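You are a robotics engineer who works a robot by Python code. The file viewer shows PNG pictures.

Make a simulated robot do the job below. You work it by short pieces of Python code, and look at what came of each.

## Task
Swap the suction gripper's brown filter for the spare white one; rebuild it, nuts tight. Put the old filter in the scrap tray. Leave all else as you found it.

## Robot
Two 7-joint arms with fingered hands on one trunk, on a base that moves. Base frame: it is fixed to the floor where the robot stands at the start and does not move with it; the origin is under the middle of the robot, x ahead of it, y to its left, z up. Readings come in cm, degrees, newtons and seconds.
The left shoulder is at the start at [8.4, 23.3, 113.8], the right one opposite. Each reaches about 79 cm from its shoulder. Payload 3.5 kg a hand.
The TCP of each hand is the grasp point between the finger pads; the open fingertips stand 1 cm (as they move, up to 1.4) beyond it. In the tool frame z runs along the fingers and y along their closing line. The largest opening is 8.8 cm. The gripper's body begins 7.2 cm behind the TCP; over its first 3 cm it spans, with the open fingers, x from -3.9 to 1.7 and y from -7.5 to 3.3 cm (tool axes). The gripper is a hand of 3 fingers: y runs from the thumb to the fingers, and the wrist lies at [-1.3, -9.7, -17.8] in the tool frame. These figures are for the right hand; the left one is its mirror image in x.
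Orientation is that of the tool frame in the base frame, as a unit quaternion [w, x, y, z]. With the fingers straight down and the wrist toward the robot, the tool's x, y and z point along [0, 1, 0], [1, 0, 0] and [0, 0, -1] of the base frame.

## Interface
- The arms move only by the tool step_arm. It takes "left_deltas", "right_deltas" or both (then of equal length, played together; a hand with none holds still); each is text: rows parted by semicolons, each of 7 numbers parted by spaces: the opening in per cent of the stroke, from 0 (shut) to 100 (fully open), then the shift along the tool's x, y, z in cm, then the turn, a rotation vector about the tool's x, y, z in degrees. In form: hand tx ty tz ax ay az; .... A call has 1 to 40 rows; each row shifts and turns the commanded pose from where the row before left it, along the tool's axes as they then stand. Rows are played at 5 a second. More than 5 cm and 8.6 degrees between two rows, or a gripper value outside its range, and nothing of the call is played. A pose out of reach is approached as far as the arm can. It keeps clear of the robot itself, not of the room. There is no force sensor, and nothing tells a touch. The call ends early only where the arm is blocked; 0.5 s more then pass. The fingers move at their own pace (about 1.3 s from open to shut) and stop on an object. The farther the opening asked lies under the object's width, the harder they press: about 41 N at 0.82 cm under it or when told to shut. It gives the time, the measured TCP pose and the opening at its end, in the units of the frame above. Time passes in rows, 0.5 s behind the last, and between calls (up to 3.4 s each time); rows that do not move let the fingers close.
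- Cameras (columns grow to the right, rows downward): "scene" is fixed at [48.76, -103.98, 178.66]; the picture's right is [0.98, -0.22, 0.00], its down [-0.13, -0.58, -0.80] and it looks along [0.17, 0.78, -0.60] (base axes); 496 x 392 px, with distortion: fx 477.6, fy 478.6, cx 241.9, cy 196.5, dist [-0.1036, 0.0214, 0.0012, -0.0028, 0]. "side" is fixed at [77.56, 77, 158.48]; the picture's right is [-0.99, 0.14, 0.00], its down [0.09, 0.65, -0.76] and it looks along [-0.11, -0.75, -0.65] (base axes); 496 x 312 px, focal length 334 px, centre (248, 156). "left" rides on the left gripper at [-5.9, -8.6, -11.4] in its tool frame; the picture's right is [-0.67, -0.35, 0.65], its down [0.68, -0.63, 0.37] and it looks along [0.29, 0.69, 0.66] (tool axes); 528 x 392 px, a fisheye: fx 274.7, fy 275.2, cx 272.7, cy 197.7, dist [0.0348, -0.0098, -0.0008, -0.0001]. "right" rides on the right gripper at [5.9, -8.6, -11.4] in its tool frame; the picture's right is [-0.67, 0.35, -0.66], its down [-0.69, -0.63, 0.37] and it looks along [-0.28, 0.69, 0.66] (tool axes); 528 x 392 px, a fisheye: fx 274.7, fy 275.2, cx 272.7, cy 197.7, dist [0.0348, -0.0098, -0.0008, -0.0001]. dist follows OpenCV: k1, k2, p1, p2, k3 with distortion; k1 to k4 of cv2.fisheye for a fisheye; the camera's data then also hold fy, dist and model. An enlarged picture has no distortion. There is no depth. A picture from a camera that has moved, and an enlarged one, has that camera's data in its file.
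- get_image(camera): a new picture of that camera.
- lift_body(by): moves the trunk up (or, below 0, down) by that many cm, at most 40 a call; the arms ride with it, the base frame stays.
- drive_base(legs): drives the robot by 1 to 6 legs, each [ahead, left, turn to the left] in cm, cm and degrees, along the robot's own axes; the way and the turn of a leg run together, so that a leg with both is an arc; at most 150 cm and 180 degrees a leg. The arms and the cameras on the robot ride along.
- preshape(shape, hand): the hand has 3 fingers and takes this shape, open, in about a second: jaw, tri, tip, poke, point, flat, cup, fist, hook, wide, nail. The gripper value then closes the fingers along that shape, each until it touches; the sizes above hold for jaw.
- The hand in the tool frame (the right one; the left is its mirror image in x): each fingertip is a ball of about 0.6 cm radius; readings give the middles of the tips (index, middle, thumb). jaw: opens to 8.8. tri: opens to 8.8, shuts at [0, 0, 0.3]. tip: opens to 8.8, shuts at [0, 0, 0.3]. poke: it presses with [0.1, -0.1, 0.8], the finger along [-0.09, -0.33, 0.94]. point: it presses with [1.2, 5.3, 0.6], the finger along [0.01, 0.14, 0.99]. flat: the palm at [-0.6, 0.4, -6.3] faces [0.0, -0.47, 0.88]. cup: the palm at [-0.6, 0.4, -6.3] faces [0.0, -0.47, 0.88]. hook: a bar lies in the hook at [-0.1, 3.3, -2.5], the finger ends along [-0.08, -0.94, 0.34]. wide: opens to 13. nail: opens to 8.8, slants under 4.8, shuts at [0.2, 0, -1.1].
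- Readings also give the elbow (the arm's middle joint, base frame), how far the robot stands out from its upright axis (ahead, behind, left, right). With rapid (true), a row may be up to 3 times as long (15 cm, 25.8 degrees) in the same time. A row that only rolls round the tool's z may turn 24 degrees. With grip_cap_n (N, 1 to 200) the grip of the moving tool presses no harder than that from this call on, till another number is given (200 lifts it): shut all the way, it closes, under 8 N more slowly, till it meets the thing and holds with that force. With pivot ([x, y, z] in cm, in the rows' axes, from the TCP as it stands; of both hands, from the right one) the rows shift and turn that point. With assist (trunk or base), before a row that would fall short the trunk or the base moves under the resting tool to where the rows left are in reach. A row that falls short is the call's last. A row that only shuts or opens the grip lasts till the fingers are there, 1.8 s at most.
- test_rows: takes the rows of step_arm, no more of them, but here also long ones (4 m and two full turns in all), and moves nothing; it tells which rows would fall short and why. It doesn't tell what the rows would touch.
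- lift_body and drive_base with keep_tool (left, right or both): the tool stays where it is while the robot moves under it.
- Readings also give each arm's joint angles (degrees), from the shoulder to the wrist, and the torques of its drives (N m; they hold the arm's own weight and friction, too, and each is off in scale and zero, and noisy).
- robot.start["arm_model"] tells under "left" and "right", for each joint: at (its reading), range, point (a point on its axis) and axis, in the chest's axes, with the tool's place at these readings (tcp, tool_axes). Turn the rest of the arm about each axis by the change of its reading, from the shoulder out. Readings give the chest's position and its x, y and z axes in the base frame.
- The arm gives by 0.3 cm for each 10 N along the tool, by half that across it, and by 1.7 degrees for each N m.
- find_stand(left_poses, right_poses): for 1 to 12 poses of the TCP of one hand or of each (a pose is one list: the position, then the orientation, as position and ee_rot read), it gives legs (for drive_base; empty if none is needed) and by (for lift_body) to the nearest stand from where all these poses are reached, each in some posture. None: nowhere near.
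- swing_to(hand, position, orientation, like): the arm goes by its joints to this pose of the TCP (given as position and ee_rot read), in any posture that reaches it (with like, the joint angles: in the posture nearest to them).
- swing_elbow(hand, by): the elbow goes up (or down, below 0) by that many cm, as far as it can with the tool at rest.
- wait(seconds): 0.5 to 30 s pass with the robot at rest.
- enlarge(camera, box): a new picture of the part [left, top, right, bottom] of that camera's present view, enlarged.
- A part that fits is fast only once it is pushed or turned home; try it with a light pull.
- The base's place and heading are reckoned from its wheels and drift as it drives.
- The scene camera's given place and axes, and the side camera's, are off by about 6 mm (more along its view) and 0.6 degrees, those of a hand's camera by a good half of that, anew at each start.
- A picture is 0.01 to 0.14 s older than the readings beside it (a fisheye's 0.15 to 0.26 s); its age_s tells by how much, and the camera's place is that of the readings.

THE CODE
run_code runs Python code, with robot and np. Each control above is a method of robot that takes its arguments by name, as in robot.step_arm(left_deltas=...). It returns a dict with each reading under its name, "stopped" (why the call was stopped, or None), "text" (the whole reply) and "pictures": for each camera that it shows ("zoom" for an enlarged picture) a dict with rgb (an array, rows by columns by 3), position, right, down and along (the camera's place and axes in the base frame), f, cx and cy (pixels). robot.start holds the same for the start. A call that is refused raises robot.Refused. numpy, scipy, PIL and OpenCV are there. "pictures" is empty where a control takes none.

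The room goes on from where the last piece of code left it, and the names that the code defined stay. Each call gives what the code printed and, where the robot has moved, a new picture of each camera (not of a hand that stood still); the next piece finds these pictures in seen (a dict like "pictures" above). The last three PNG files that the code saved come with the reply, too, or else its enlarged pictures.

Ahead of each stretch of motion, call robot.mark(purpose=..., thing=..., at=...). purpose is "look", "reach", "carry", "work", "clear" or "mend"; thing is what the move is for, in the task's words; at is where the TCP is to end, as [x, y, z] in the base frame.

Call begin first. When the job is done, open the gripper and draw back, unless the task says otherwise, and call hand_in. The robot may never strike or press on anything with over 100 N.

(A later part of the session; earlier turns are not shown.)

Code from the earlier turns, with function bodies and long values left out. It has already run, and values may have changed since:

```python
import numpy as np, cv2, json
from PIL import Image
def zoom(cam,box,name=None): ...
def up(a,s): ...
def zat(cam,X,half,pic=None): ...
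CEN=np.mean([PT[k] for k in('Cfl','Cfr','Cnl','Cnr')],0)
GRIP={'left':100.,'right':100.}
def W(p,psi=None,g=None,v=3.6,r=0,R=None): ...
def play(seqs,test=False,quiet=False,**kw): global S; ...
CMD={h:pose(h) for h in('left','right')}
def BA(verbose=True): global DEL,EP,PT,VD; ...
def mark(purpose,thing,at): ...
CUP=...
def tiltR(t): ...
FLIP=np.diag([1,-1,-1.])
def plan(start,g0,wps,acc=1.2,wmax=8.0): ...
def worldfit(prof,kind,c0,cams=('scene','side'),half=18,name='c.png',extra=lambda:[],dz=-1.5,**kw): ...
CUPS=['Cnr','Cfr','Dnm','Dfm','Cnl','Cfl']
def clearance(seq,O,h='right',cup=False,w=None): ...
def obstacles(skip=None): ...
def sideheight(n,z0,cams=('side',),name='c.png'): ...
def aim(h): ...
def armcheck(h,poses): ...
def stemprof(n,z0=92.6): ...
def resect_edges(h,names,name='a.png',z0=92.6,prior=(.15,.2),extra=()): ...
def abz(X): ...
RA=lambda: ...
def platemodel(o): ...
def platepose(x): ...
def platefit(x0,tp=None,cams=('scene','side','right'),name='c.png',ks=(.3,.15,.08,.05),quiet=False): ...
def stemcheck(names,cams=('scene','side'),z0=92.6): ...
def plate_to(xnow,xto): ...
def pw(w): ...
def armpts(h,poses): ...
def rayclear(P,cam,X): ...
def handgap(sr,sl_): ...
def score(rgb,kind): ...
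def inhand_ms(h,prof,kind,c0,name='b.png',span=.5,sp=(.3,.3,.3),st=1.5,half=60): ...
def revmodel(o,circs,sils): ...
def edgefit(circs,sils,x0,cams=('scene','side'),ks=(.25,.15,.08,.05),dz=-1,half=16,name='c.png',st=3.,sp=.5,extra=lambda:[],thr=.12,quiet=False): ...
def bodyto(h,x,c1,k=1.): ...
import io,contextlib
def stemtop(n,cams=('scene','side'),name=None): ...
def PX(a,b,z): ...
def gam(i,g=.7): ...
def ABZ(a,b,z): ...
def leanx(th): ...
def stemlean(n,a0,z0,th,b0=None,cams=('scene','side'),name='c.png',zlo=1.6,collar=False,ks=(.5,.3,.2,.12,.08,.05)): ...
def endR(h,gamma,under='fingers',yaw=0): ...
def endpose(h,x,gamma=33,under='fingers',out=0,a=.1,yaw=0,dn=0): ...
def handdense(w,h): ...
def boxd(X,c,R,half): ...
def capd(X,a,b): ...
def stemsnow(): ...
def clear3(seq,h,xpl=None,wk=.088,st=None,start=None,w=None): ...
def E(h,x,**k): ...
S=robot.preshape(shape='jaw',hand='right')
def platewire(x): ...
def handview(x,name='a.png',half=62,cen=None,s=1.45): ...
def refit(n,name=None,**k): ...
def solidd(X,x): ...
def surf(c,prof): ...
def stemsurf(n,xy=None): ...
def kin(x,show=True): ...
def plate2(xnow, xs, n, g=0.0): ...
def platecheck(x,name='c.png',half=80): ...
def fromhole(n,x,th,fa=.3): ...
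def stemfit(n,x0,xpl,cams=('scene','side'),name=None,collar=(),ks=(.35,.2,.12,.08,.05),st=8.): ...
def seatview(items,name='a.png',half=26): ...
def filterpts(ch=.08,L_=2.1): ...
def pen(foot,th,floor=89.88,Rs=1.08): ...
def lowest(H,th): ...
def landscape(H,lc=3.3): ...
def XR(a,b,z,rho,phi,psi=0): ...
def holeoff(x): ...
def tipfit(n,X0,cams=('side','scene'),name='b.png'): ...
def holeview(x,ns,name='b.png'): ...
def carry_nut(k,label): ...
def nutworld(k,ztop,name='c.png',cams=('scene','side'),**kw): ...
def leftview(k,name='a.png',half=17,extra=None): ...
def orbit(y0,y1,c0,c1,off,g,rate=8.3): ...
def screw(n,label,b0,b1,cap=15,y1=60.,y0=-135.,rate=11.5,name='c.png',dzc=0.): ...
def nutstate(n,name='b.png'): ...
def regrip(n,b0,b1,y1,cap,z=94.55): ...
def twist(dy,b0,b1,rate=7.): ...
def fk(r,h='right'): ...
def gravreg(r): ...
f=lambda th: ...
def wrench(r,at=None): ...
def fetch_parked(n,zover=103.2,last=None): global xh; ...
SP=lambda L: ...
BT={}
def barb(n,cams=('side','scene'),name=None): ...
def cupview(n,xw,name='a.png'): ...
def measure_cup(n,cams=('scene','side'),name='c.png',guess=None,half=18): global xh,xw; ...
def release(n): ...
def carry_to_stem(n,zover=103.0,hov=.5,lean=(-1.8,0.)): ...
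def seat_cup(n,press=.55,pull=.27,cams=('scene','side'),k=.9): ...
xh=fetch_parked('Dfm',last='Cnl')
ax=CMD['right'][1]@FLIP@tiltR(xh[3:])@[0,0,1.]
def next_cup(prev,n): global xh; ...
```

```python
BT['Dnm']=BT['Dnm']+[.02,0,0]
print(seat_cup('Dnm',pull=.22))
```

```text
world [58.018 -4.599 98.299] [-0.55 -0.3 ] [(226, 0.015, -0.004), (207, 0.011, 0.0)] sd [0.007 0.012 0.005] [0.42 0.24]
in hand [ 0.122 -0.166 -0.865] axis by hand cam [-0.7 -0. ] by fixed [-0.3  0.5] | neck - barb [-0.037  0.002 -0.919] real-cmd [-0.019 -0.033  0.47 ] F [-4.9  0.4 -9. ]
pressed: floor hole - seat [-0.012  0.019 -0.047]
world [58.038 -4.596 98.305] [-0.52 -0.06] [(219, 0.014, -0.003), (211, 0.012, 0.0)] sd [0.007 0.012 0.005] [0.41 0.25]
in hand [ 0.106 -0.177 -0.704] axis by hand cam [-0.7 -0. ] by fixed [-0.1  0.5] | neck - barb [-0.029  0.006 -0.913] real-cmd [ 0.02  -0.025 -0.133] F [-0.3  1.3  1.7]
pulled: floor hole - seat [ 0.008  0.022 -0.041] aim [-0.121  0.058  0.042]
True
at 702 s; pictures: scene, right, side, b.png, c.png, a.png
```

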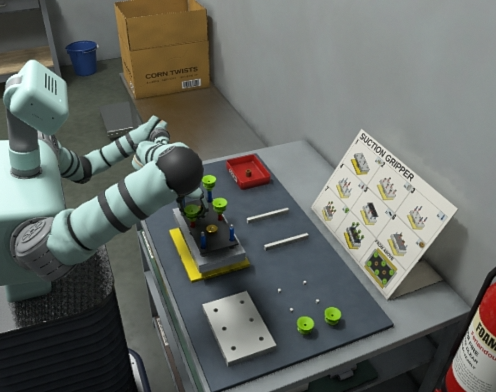

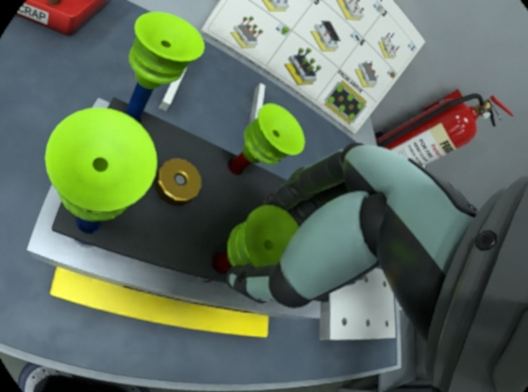

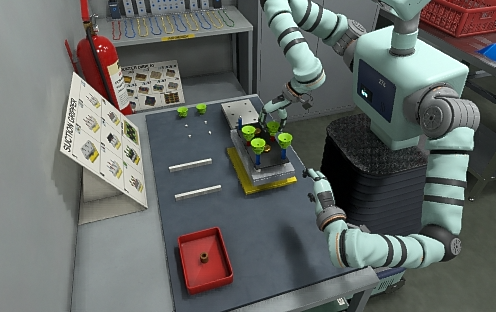

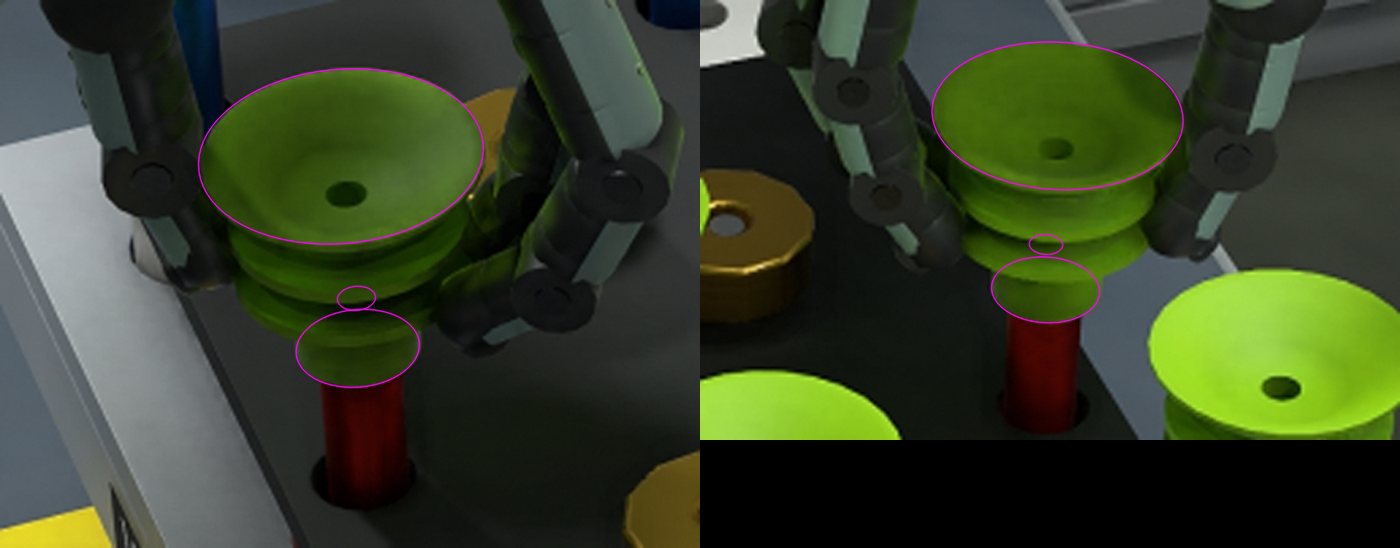

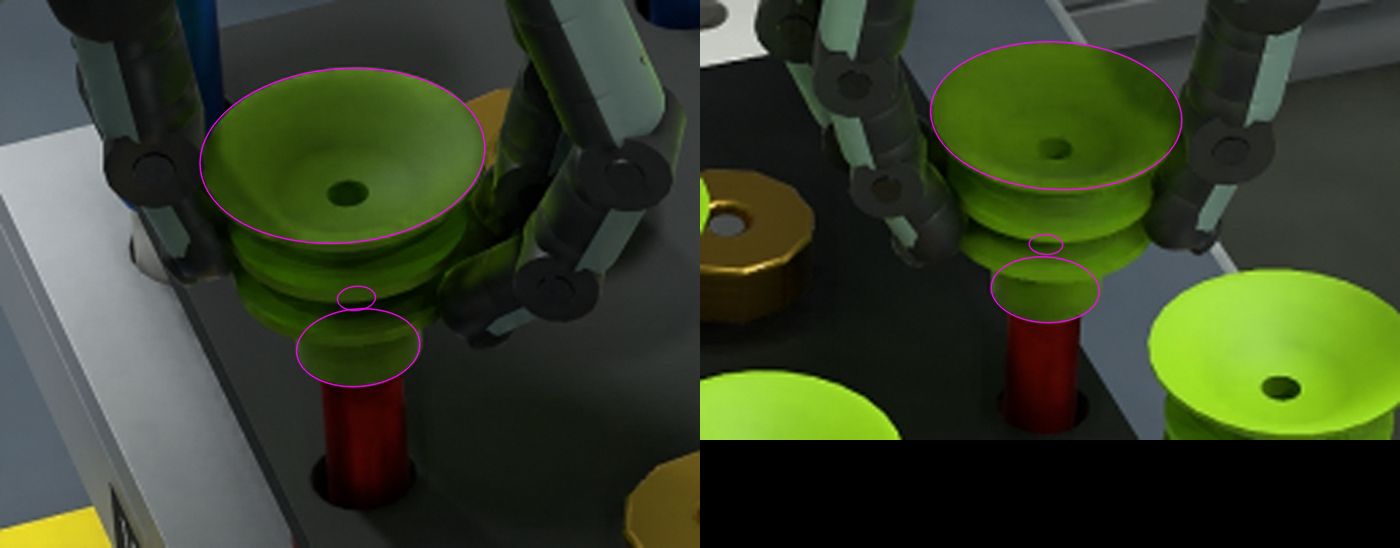

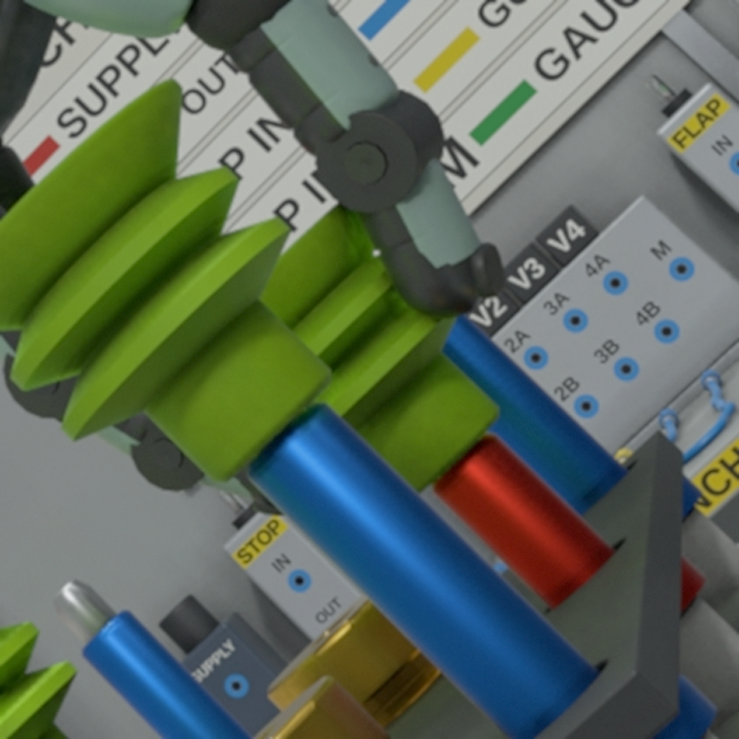

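```python
BIAS_P=np.array([-.12,-.27,0.]); BIAS_C=np.array([.08,-.1,0.])
next_cup('Dnm','Cfr')
```

```text
released Dnm floor hole - seat [ 0.012  0.024 -0.042] [-0.5 -0. ]
clearance (1.78, 'Dfm', 0, 3) (0.67, 'Dnm', 0, 0) 5.0 20
20 rows: every row is in reach
right fingertips at the last pose, as now bent (base frame): [[90.4, -37.1, 85.1], [90.0, -38.5, 85.1], [83.7, -35.9, 85.1]]
right t 709.5 p [ 87.21 -36.72  85.38] yaw -15.3 err [-0.066 -0.207 -0.07 ] [-0.07  0.09 -0.27] w 2.58 tips [[0.49, 1.95, 0.29], [-1.01, 1.89, 0.37], [0.02, -1.99, 0.31]] 
   q [94.3, 64.3, -107.1, 71.7, -122.3, 48.1, -122.1] tau [12.45, 6.5, 3.65, -1.16, 0.08, 0.24, 0.11] chest z 112.12 stopped None
in hand [ 0.158 -0.078 -0.603] [-3.46  1.51] [(236, 0.008, -0.001)] sd [0.016 0.041 0.044] [0.59 0.38]
world [ 86.909 -36.85   86.033] [-0.66 -2.4 ] [(212, 0.011, -0.002), (155, 0.014, -0.003)] sd [0.006 0.009 0.006] [0.44 0.28]
moved by the grip [-0.131  0.058  0.033]
lean [-2.952  2.351]
clearance (2.68, 'Cnr parked', 0, 11) 5.0 16
16 rows: every row is in reach
right fingertips at the last pose, as now bent (base frame): [[69.3, -12.4, 100.4], [68.8, -13.8, 100.4], [65.3, -11.8, 100.6]]
right t 713.1 p [ 67.11 -12.16 100.98] yaw -15.5 err [-0.206  0.105  0.095] [-0.3   0.18 -0.52] w 2.7 tips [[0.5, 1.95, 0.26], [-1.01, 1.89, 0.37], [0.02, -2.05, 0.22]] 
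   q [126.1, 54.5, -103.8, 114.5, -129.3, 93.3, -97.2] tau [10.73, 4.52, 4.39, -2.57, -0.34, -0.05, 0.14] chest z 112.07 stopped None
world [ 67.145 -12.242 101.643] [0.14 0.2 ] [(251, 0.016, 0.0), (195, 0.015, -0.002)] sd [0.006 0.013 0.006] [0.44 0.24]
in hand [ 0.113 -0.211 -0.67 ] axis by hand cam [-0.7 -0.3] by fixed [ 0.2 -0.1] | neck - barb [-0.2   -0.086  0.653] real-cmd [-0.011 -0.141  0.084] F [ 1.1  1.1 -1.3]
at 713 s; pictures: scene, right, side, b.png, c.png, a.png
```

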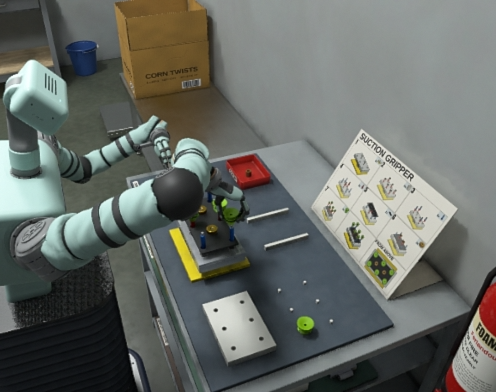

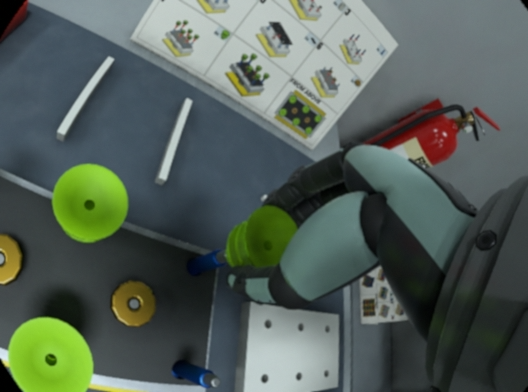

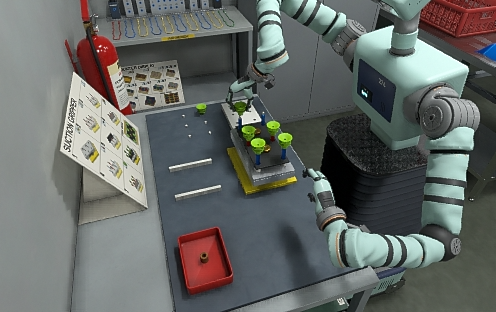

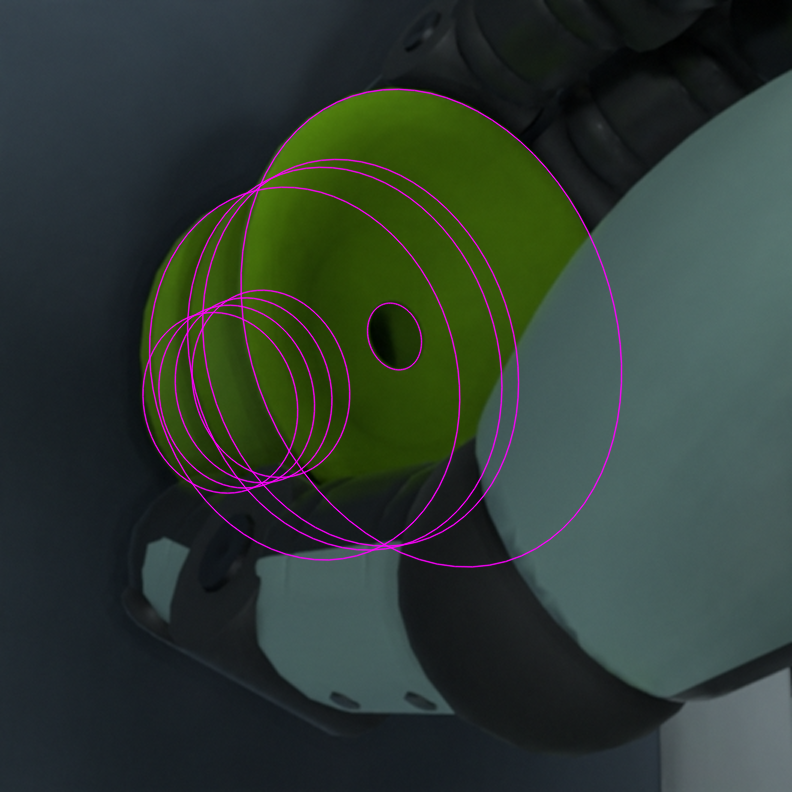

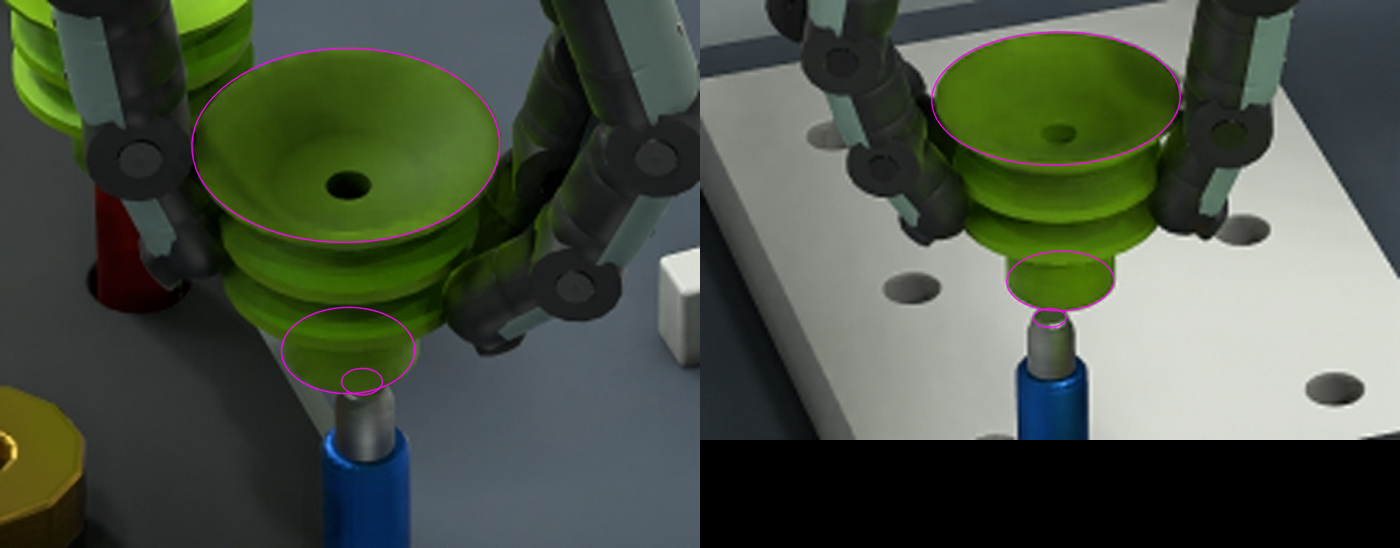

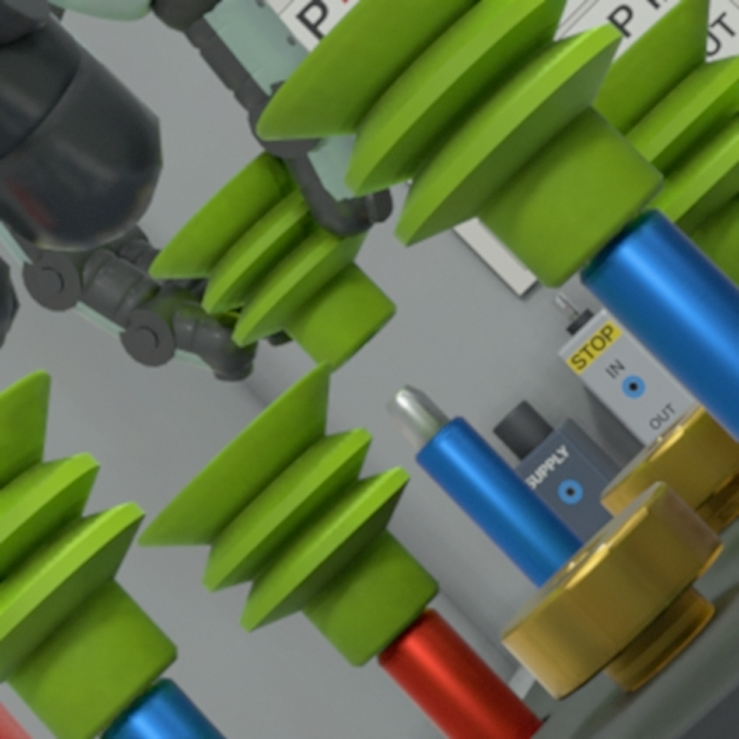

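```python
BT['Cfr']=BT['Cfr']+[0,-.03,0]
print(seat_cup('Cfr',pull=.25))
```

```text
world [ 67.337 -12.217 100.08 ] [0.09 0.27] [(266, 0.012, -0.004), (210, 0.014, -0.005)] sd [0.006 0.012 0.005] [0.41 0.24]
in hand [ 0.129 -0.24  -0.79 ] axis by hand cam [-0.2  0.1] by fixed [ 0.3 -0.1] | neck - barb [-0.012 -0.033 -0.91 ] real-cmd [ 0.011 -0.201  0.504] F [  0.4   2.6 -10.4]
pressed: floor hole - seat [-0.044 -0.005 -0.065]
world [ 67.34  -12.226 100.083] [0.22 0.24] [(264, 0.012, -0.005), (215, 0.016, -0.005)] sd [0.007 0.013 0.005] [0.42 0.25]
in hand [ 0.137 -0.253 -0.673] axis by hand cam [-0.5 -0.1] by fixed [ 0.2 -0.2] | neck - barb [-0.006 -0.035 -0.907] real-cmd [ 0.028 -0.221 -0.175] F [ 4.9 -2.7  3.5]
pulled: floor hole - seat [-0.04  -0.014 -0.061] aim [-0.064 -0.082 -0.077]
True
at 716 s; pictures: scene, right, side, b.png, c.png, a.png
```

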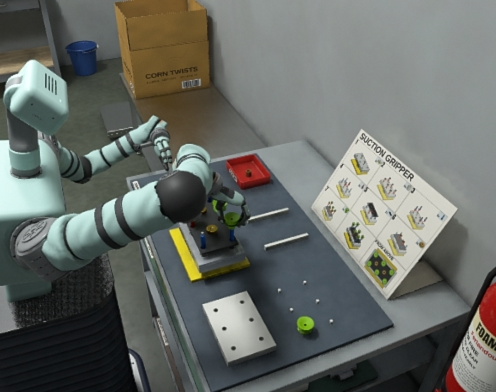

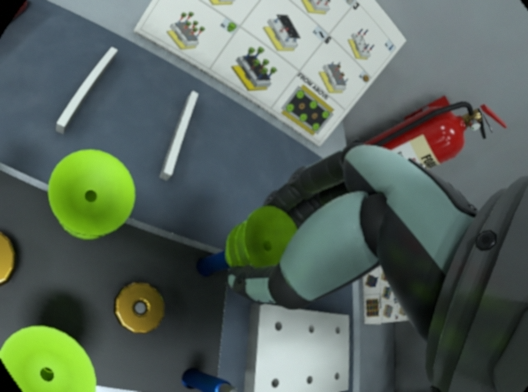

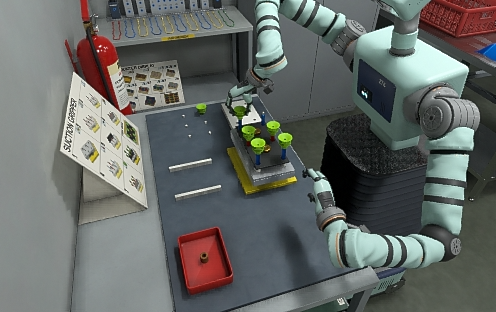

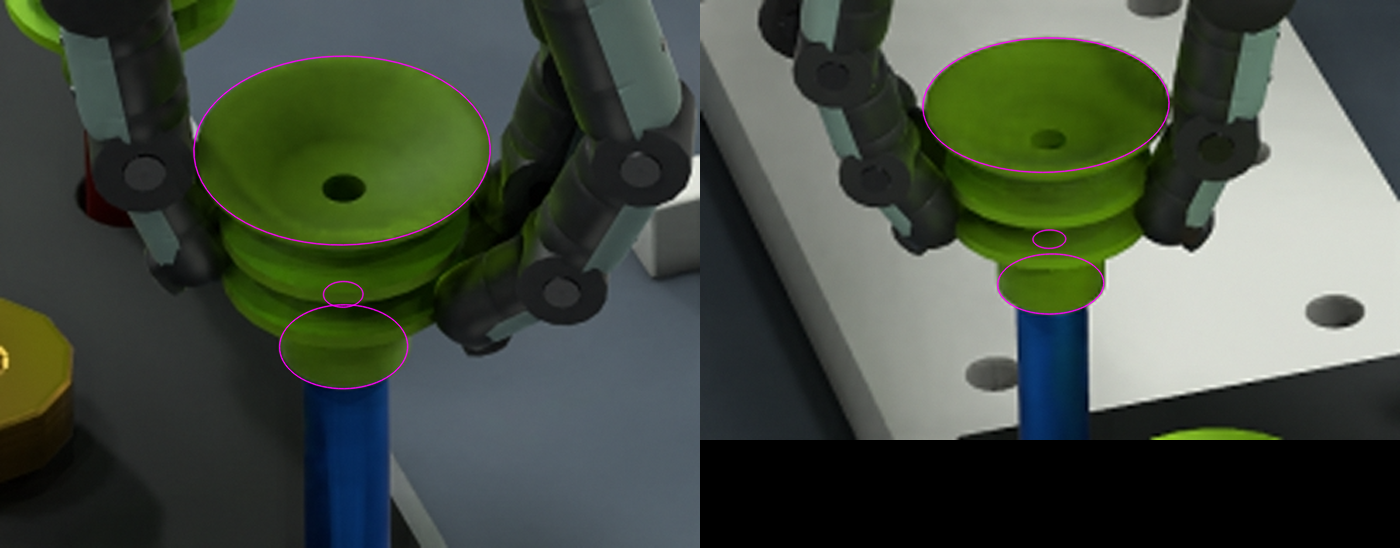

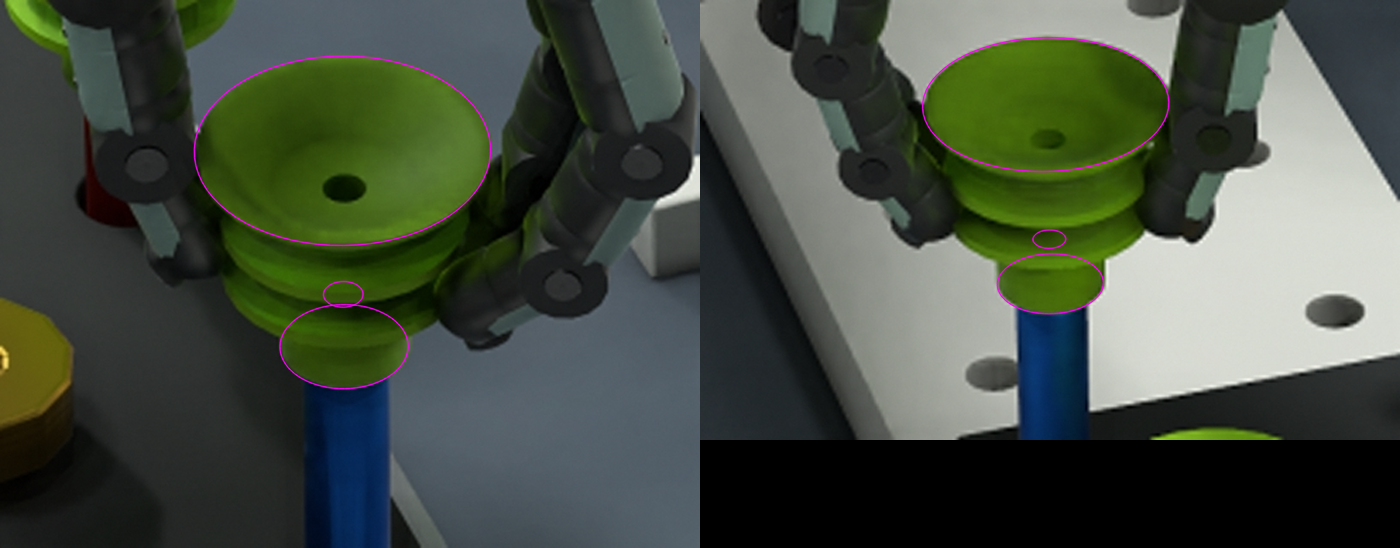

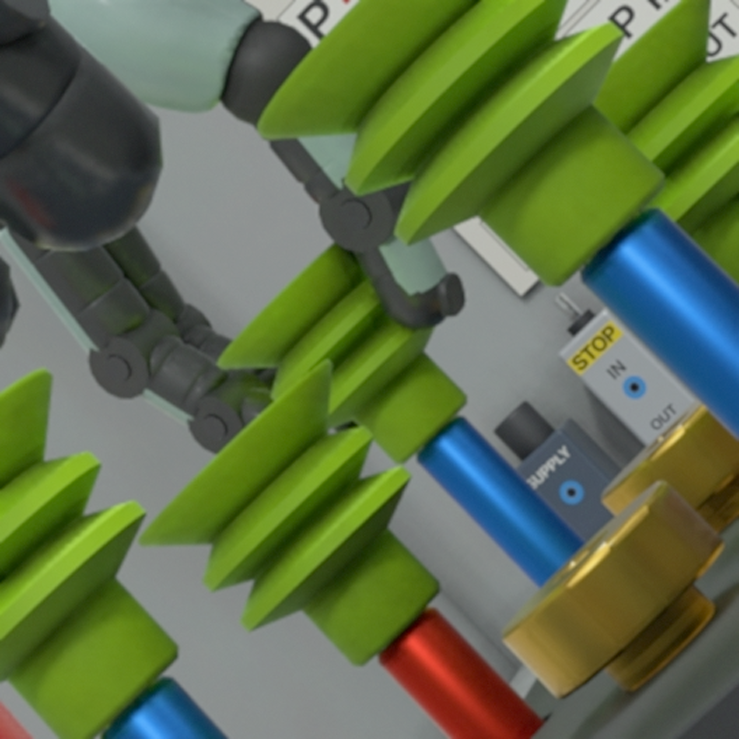

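```python
BIAS_P=np.array([-.12,-.3,0.]); BIAS_C=np.array([.0,-.13,0.05])
next_cup('Cfr','Cnr')
```

```text
released Cfr floor hole - seat [-0.048 -0.007 -0.062] [0.1 0.2]
clearance (5.62, 'Dfm', 0, 2) (0.55, 'Cfr', 1, 2) 5.0 15
15 rows: every row is in reach
right fingertips at the last pose, as now bent (base frame): [[83.0, -38.1, 85.2], [82.6, -39.5, 85.1], [76.4, -36.9, 85.2]]
right t 722.7 p [ 79.66 -37.89  85.55] yaw -15.4 err [-0.227 -0.23   0.094] [-0.14  0.18 -0.37] w 2.71 tips [[0.63, 1.99, 0.29], [-0.91, 1.94, 0.27], [0.03, -1.91, 0.23]] 
   q [99.0, 76.8, -112.8, 95.6, -136.8, 51.9, -106.8] tau [11.04, 3.12, 4.56, 0.52, 0.18, -0.13, 0.17] chest z 111.93 stopped None
in hand [ 0.101 -0.047 -0.51 ] [-3.61 -0.06] [(232, 0.011, -0.001)] sd [0.018 0.046 0.047] [0.64 0.41]
world [ 79.527 -38.033  86.059] [-0.74 -2.15] [(245, 0.009, -0.005), (157, 0.013, -0.007)] sd [0.006 0.009 0.006] [0.43 0.29]
moved by the grip [-0.123  0.051  0.052]
lean [-3.502  0.876]
clearance (2.88, 'Cfr', 15, 3) 5.0 16
16 rows: every row is in reach
right fingertips at the last pose, as now bent (base frame): [[61.6, -13.4, 100.6], [61.2, -14.8, 100.6], [57.7, -12.9, 100.8]]
right t 726.8 p [ 59.57 -13.38 100.85] yaw -15.4 err [ 0.034  0.109 -0.092] [-0.25  0.26 -0.36] w 2.68 tips [[0.63, 1.99, 0.29], [-0.91, 1.94, 0.27], [0.05, -1.92, 0.23]] 
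   q [129.0, 57.2, -102.0, 130.4, -130.1, 98.9, -87.5] tau [9.51, 3.64, 3.8, -2.14, -0.32, 0.11, 0.1] chest z 112.31 stopped None
world [ 59.565 -13.361 101.553] [0.12 0.06] [(249, 0.014, 0.001), (214, 0.013, -0.002)] sd [0.006 0.012 0.005] [0.41 0.22]
in hand [ 0.145 -0.099 -0.558] axis by hand cam [-0.6 -0.4] by fixed [ 0.1 -0.1] | neck - barb [0.072 0.112 0.549] real-cmd [ 0.072 -0.038  0.052] F [ 0.1  0.9 -0.7]
at 727 s; pictures: scene, right, side, b.png, c.png, a.png
```

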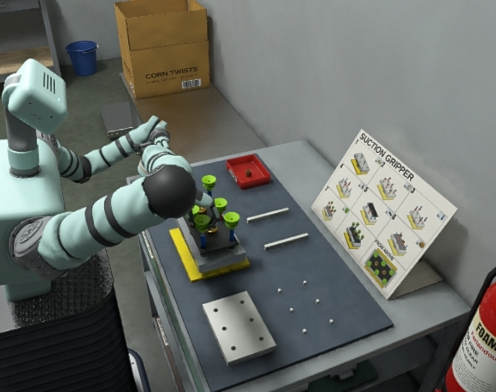

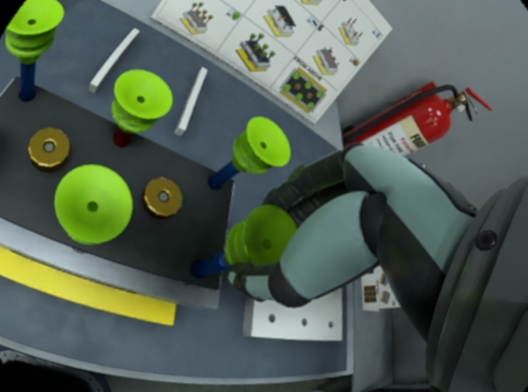

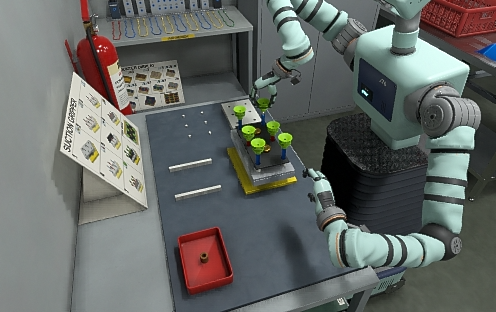

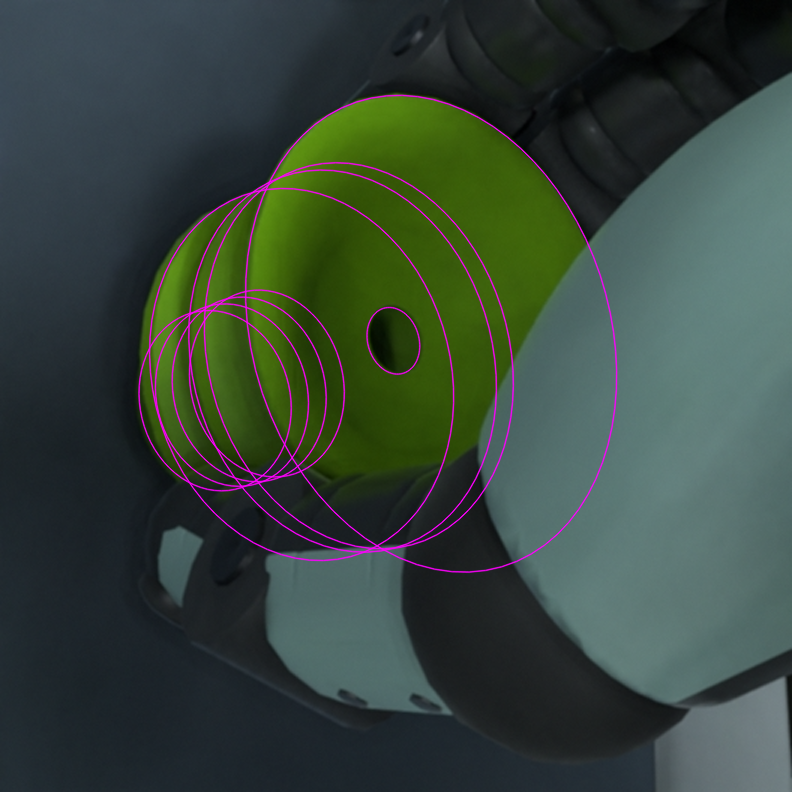

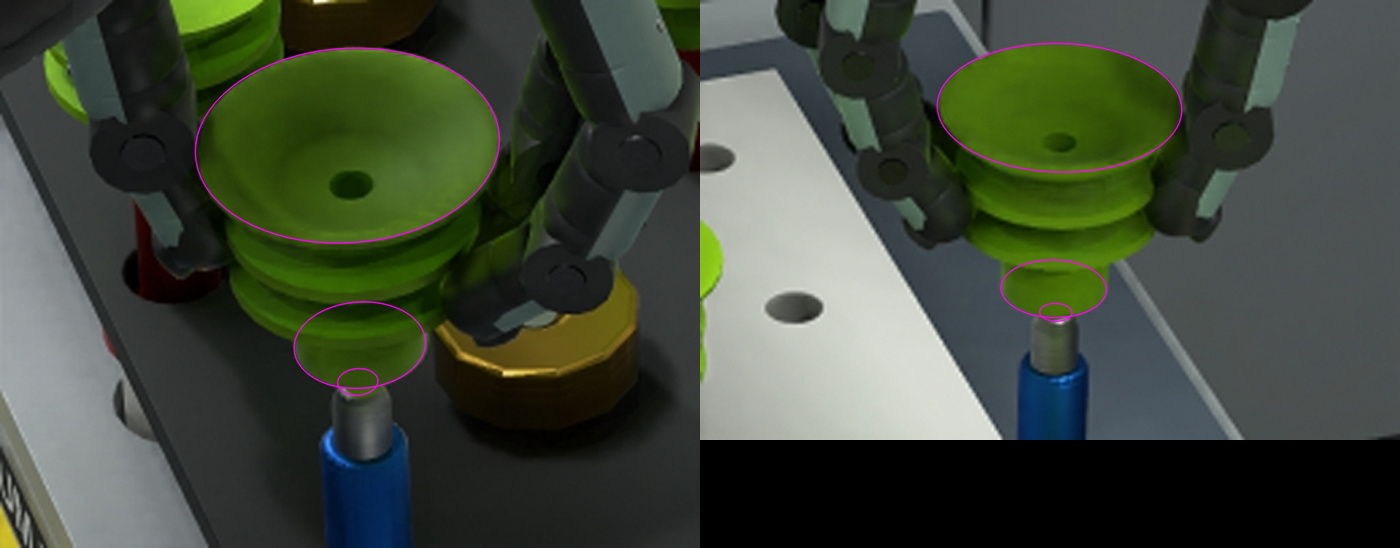

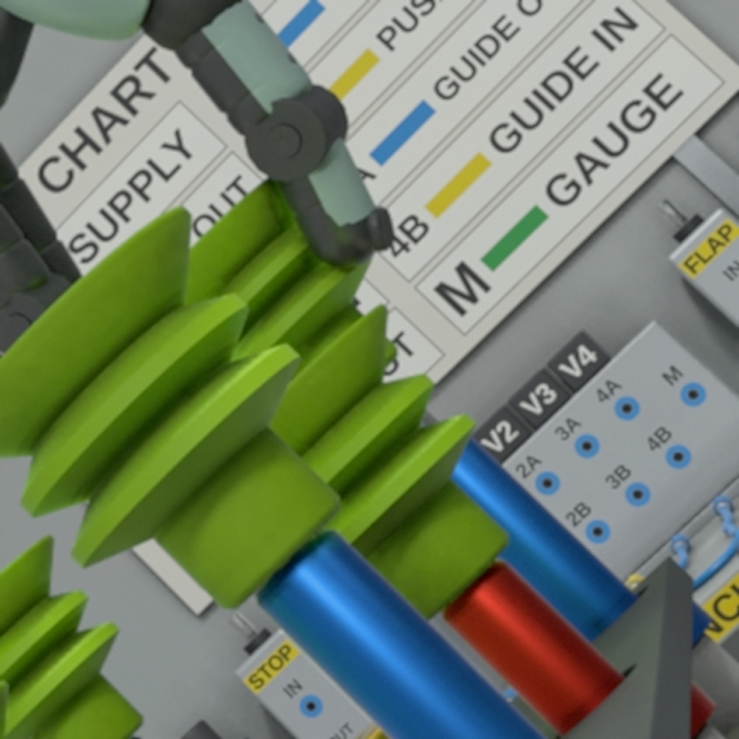

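```python
print(seat_cup('Cnr',pull=.25))
```

```text
world [ 59.487 -13.499 100.091] [-0.64  0.32] [(280, 0.016, -0.001), (205, 0.015, -0.001)] sd [0.006 0.012 0.005] [0.42 0.25]
in hand [ 0.142 -0.104 -0.658] axis by hand cam [-0.5  0. ] by fixed [0.3 0.6] | neck - barb [-0.019 -0.064 -0.912] real-cmd [ 0.071 -0.068  0.505] F [-2.3  0.2 -8.4]
pressed: floor hole - seat [ 0.003 -0.001 -0.051]
world [ 59.491 -13.516 100.094] [-0.42  0.29] [(277, 0.015, 0.0), (207, 0.015, -0.001)] sd [0.006 0.013 0.005] [0.43 0.24]
in hand [ 0.141 -0.131 -0.56 ] axis by hand cam [-0.7 -0.1] by fixed [0.3 0.4] | neck - barb [-0.013 -0.07  -0.91 ] real-cmd [ 0.105 -0.092 -0.195] F [-0.6 -1.5  5.2]
pulled: floor hole - seat [ 0.007 -0.018 -0.048] aim [-0.05   0.086  0.039]
True
at 730 s; pictures: scene, right, side, b.png, c.png, a.png
```

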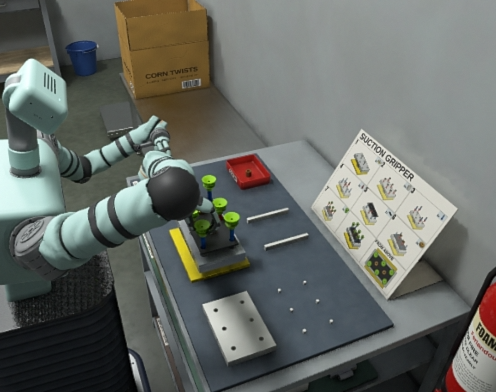

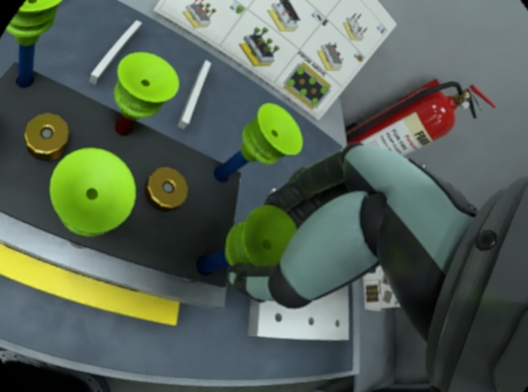

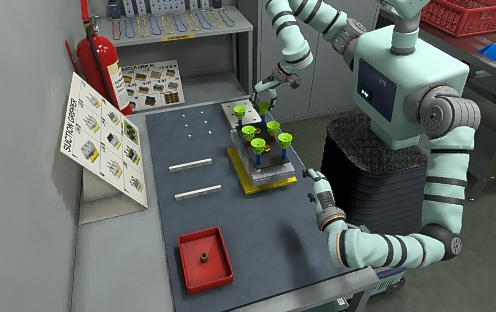

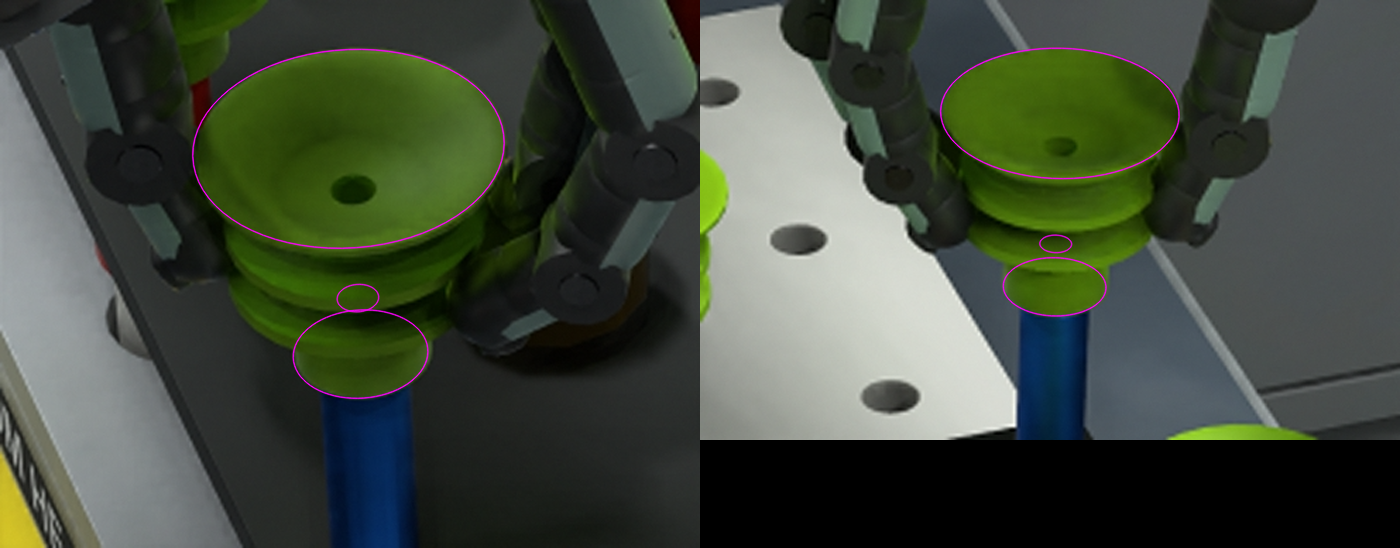

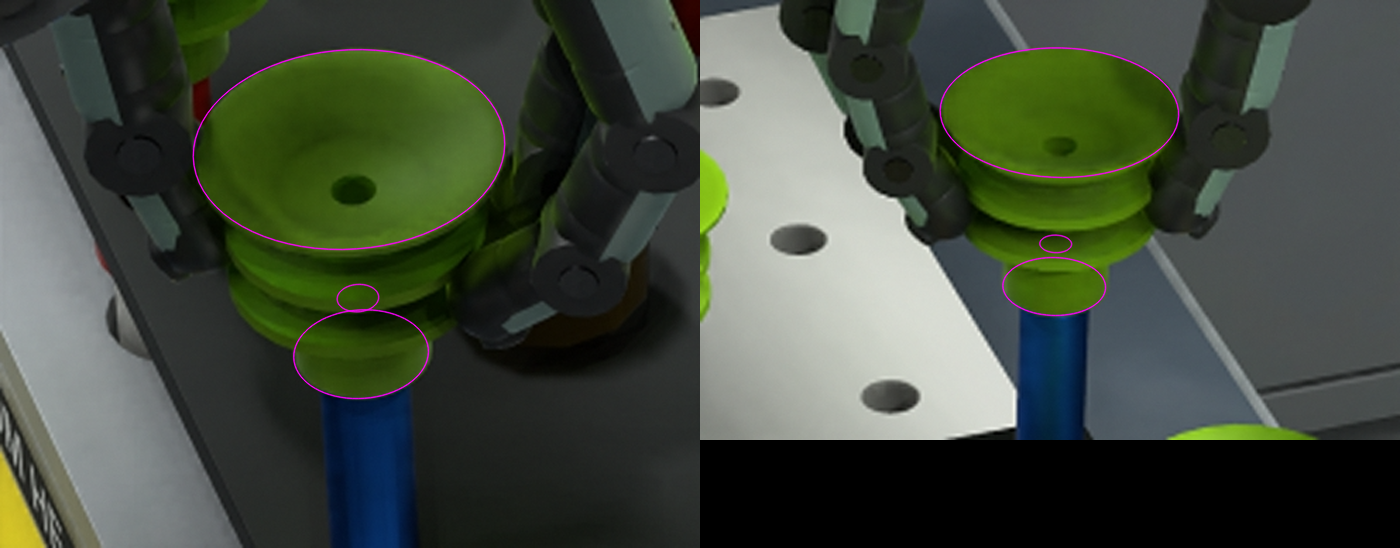

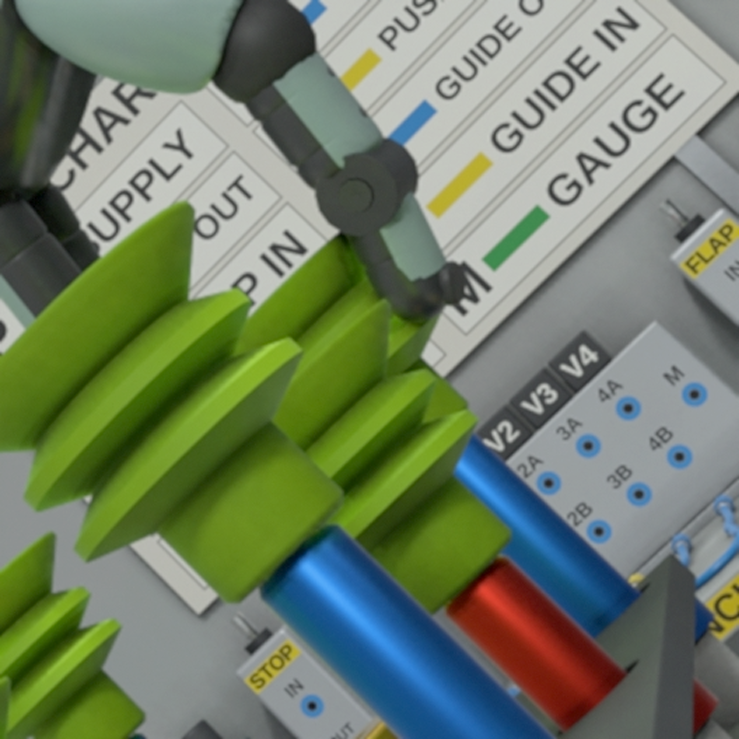

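```python
release('Cnr')
z=zat('left',np.array([*CEN[:2],93.5]),95); Image.fromarray(up(gam(z['rgb']),2)).save('a.png')
p=CMD['right'][0]
seqR=plan(CMD['right'],GRIP['right'],[W([p[0],p[1],104.],r=(1.2,3)),W([63,-33,111.],g=100)])
pl,Rl=CMD['left']; seqL=plan(CMD['left'],GRIP['left'],[W(pl-Rl[:,2]*9,g=100,v=1.5)])
print(clearance(seqR,[o for o in obstacles() if np.linalg.norm(o[1]-p[:2])>1]),clearance(seqR,[o for o in obstacles() if o[0]=='Cnr']),seqL[-1][0])
r=play({'right':seqR,'left':seqL},test=True)
```

```text
released Cnr floor hole - seat [ 0.005  0.006 -0.047] [-0.7  0.1]
(1.93, 'Cfr', 0, 3) (0.56, 'Cnr', 0, 0) [ 52.549  28.024 102.837]
10 rows: left hand would fall short: row 3, 4, 5, 6, 7 (row 3: joint 5 at its end (1 is at the shoulder); short by 1.6 cm and 1.0 degrees; another posture of the arm reaches the last pose; with assist the robot looks for a place from which the rows are in reach)
left fingertips at the last pose, as now bent (base frame): [[52.3, 26.1, 104.8], [53.7, 26.4, 104.8], [52.5, 29.2, 100.4]]
right fingertips at the last pose, as now bent (base frame): [[66.2, -33.4, 110.5], [65.8, -34.7, 110.6], [59.6, -32.1, 110.9]]
at 731 s; pictures: scene, right, side, a.png
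```

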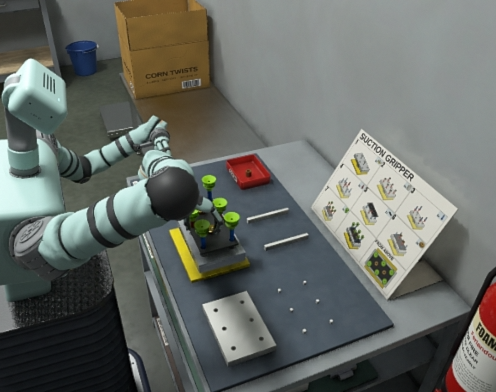

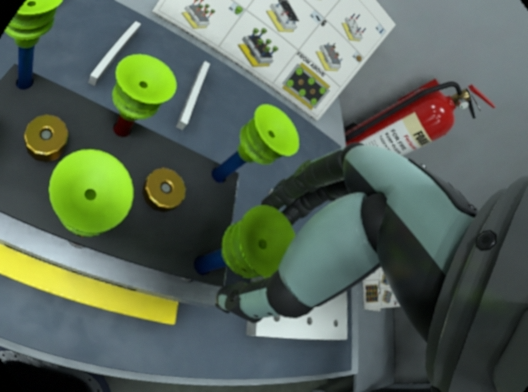

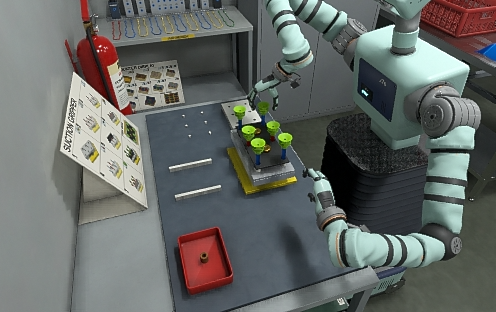

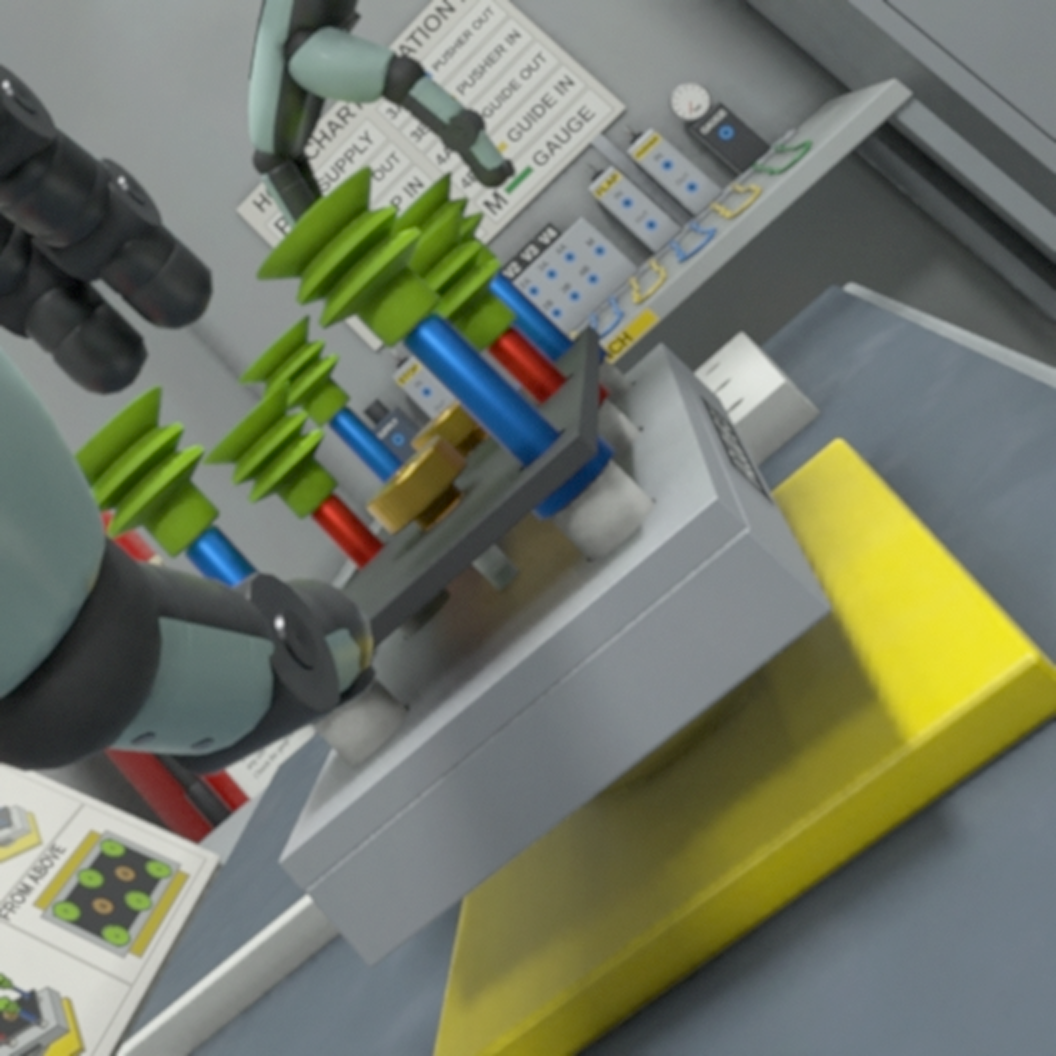

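```python
assert play({'right':seqR},test=True)['text'].startswith('every')
mark('clear','suction gripper',seqR[-1][0]); play({'right':seqR})
for n in CUPS:
    with contextlib.redirect_stdout(io.StringIO()): x=worldfit(CUP,'green',PT[n]-[0,0,.05],name=None)
    print(n,(x[:3]-PT[n]).round(2),np.degrees(x[3:]).round(1))
print('nuts',sideheight('L',0,cams=('side','scene'),name=None),sideheight('R',0,cams=('side','scene'),name=None))
z1=zat('scene',np.array([*CEN[:2],93.]),62); z2=zat('side',np.array([*CEN[:2],93.]),68)
a,b=up(gam(z1['rgb']),1.6),up(gam(z2['rgb']),1.6); H=max(a.shape[0],b.shape[0])
Image.fromarray(np.hstack([cv2.copyMakeBorder(i,0,H-i.shape[0],0,0,cv2.BORDER_CONSTANT) for i in (a,b)])).save('a.png')
s0=robot.start['pictures']; now={c:robot.get_image(camera=c)['pictures'][c]['rgb'] for c in('scene','side')}
Image.fromarray(np.vstack([np.hstack([up(s0[c]['rgb'],1.5),up(now[c],1.5)]) for c in('scene','side')])).save('b.png')
z=zoom('side',[165,218,245,300]); Image.fromarray(up(z['rgb'],1.3)).save('c.png')
```

```text
10 rows: every row is in reach
right fingertips at the last pose, as now bent (base frame): [[66.2, -33.4, 110.5], [65.8, -34.7, 110.6], [59.6, -32.1, 110.9]]
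right t 733.4 p [ 62.91 -32.96 111.06] yaw -15.1 err [-0.09  0.04  0.06] [-0.07  0.39 -0.11] w 8.22 tips [[0.54, 4.74, 0.34], [-1.06, 4.94, 0.39], [0.0, -4.98, 0.17]] 
   q [140.4, 99.7, -106.8, 129.0, -126.2, 101.8, -133.5] tau [6.48, -5.69, 4.13, -2.89, -0.43, -0.08, 0.16] chest z 112.3 stopped None
Cnr [ 0.01  0.01 -0.04] [-0.8  0.3]
Cfr [-0.06 -0.   -0.05] [-0.1 -0.2]
Dnm [ 0.02  0.01 -0.04] [-0.3  0.1]
Dfm [-0.05 -0.   -0.05] [-0.7  0.9]
Cnl [-0.05  0.01 -0.02] [-0.2  0.1]
Cfl [ 0.03  0.01 -0.05] [-0.4  0.3]
nuts 0.001 -0.014
at 733 s; pictures: scene, right, side, a.png, b.png, c.png
```

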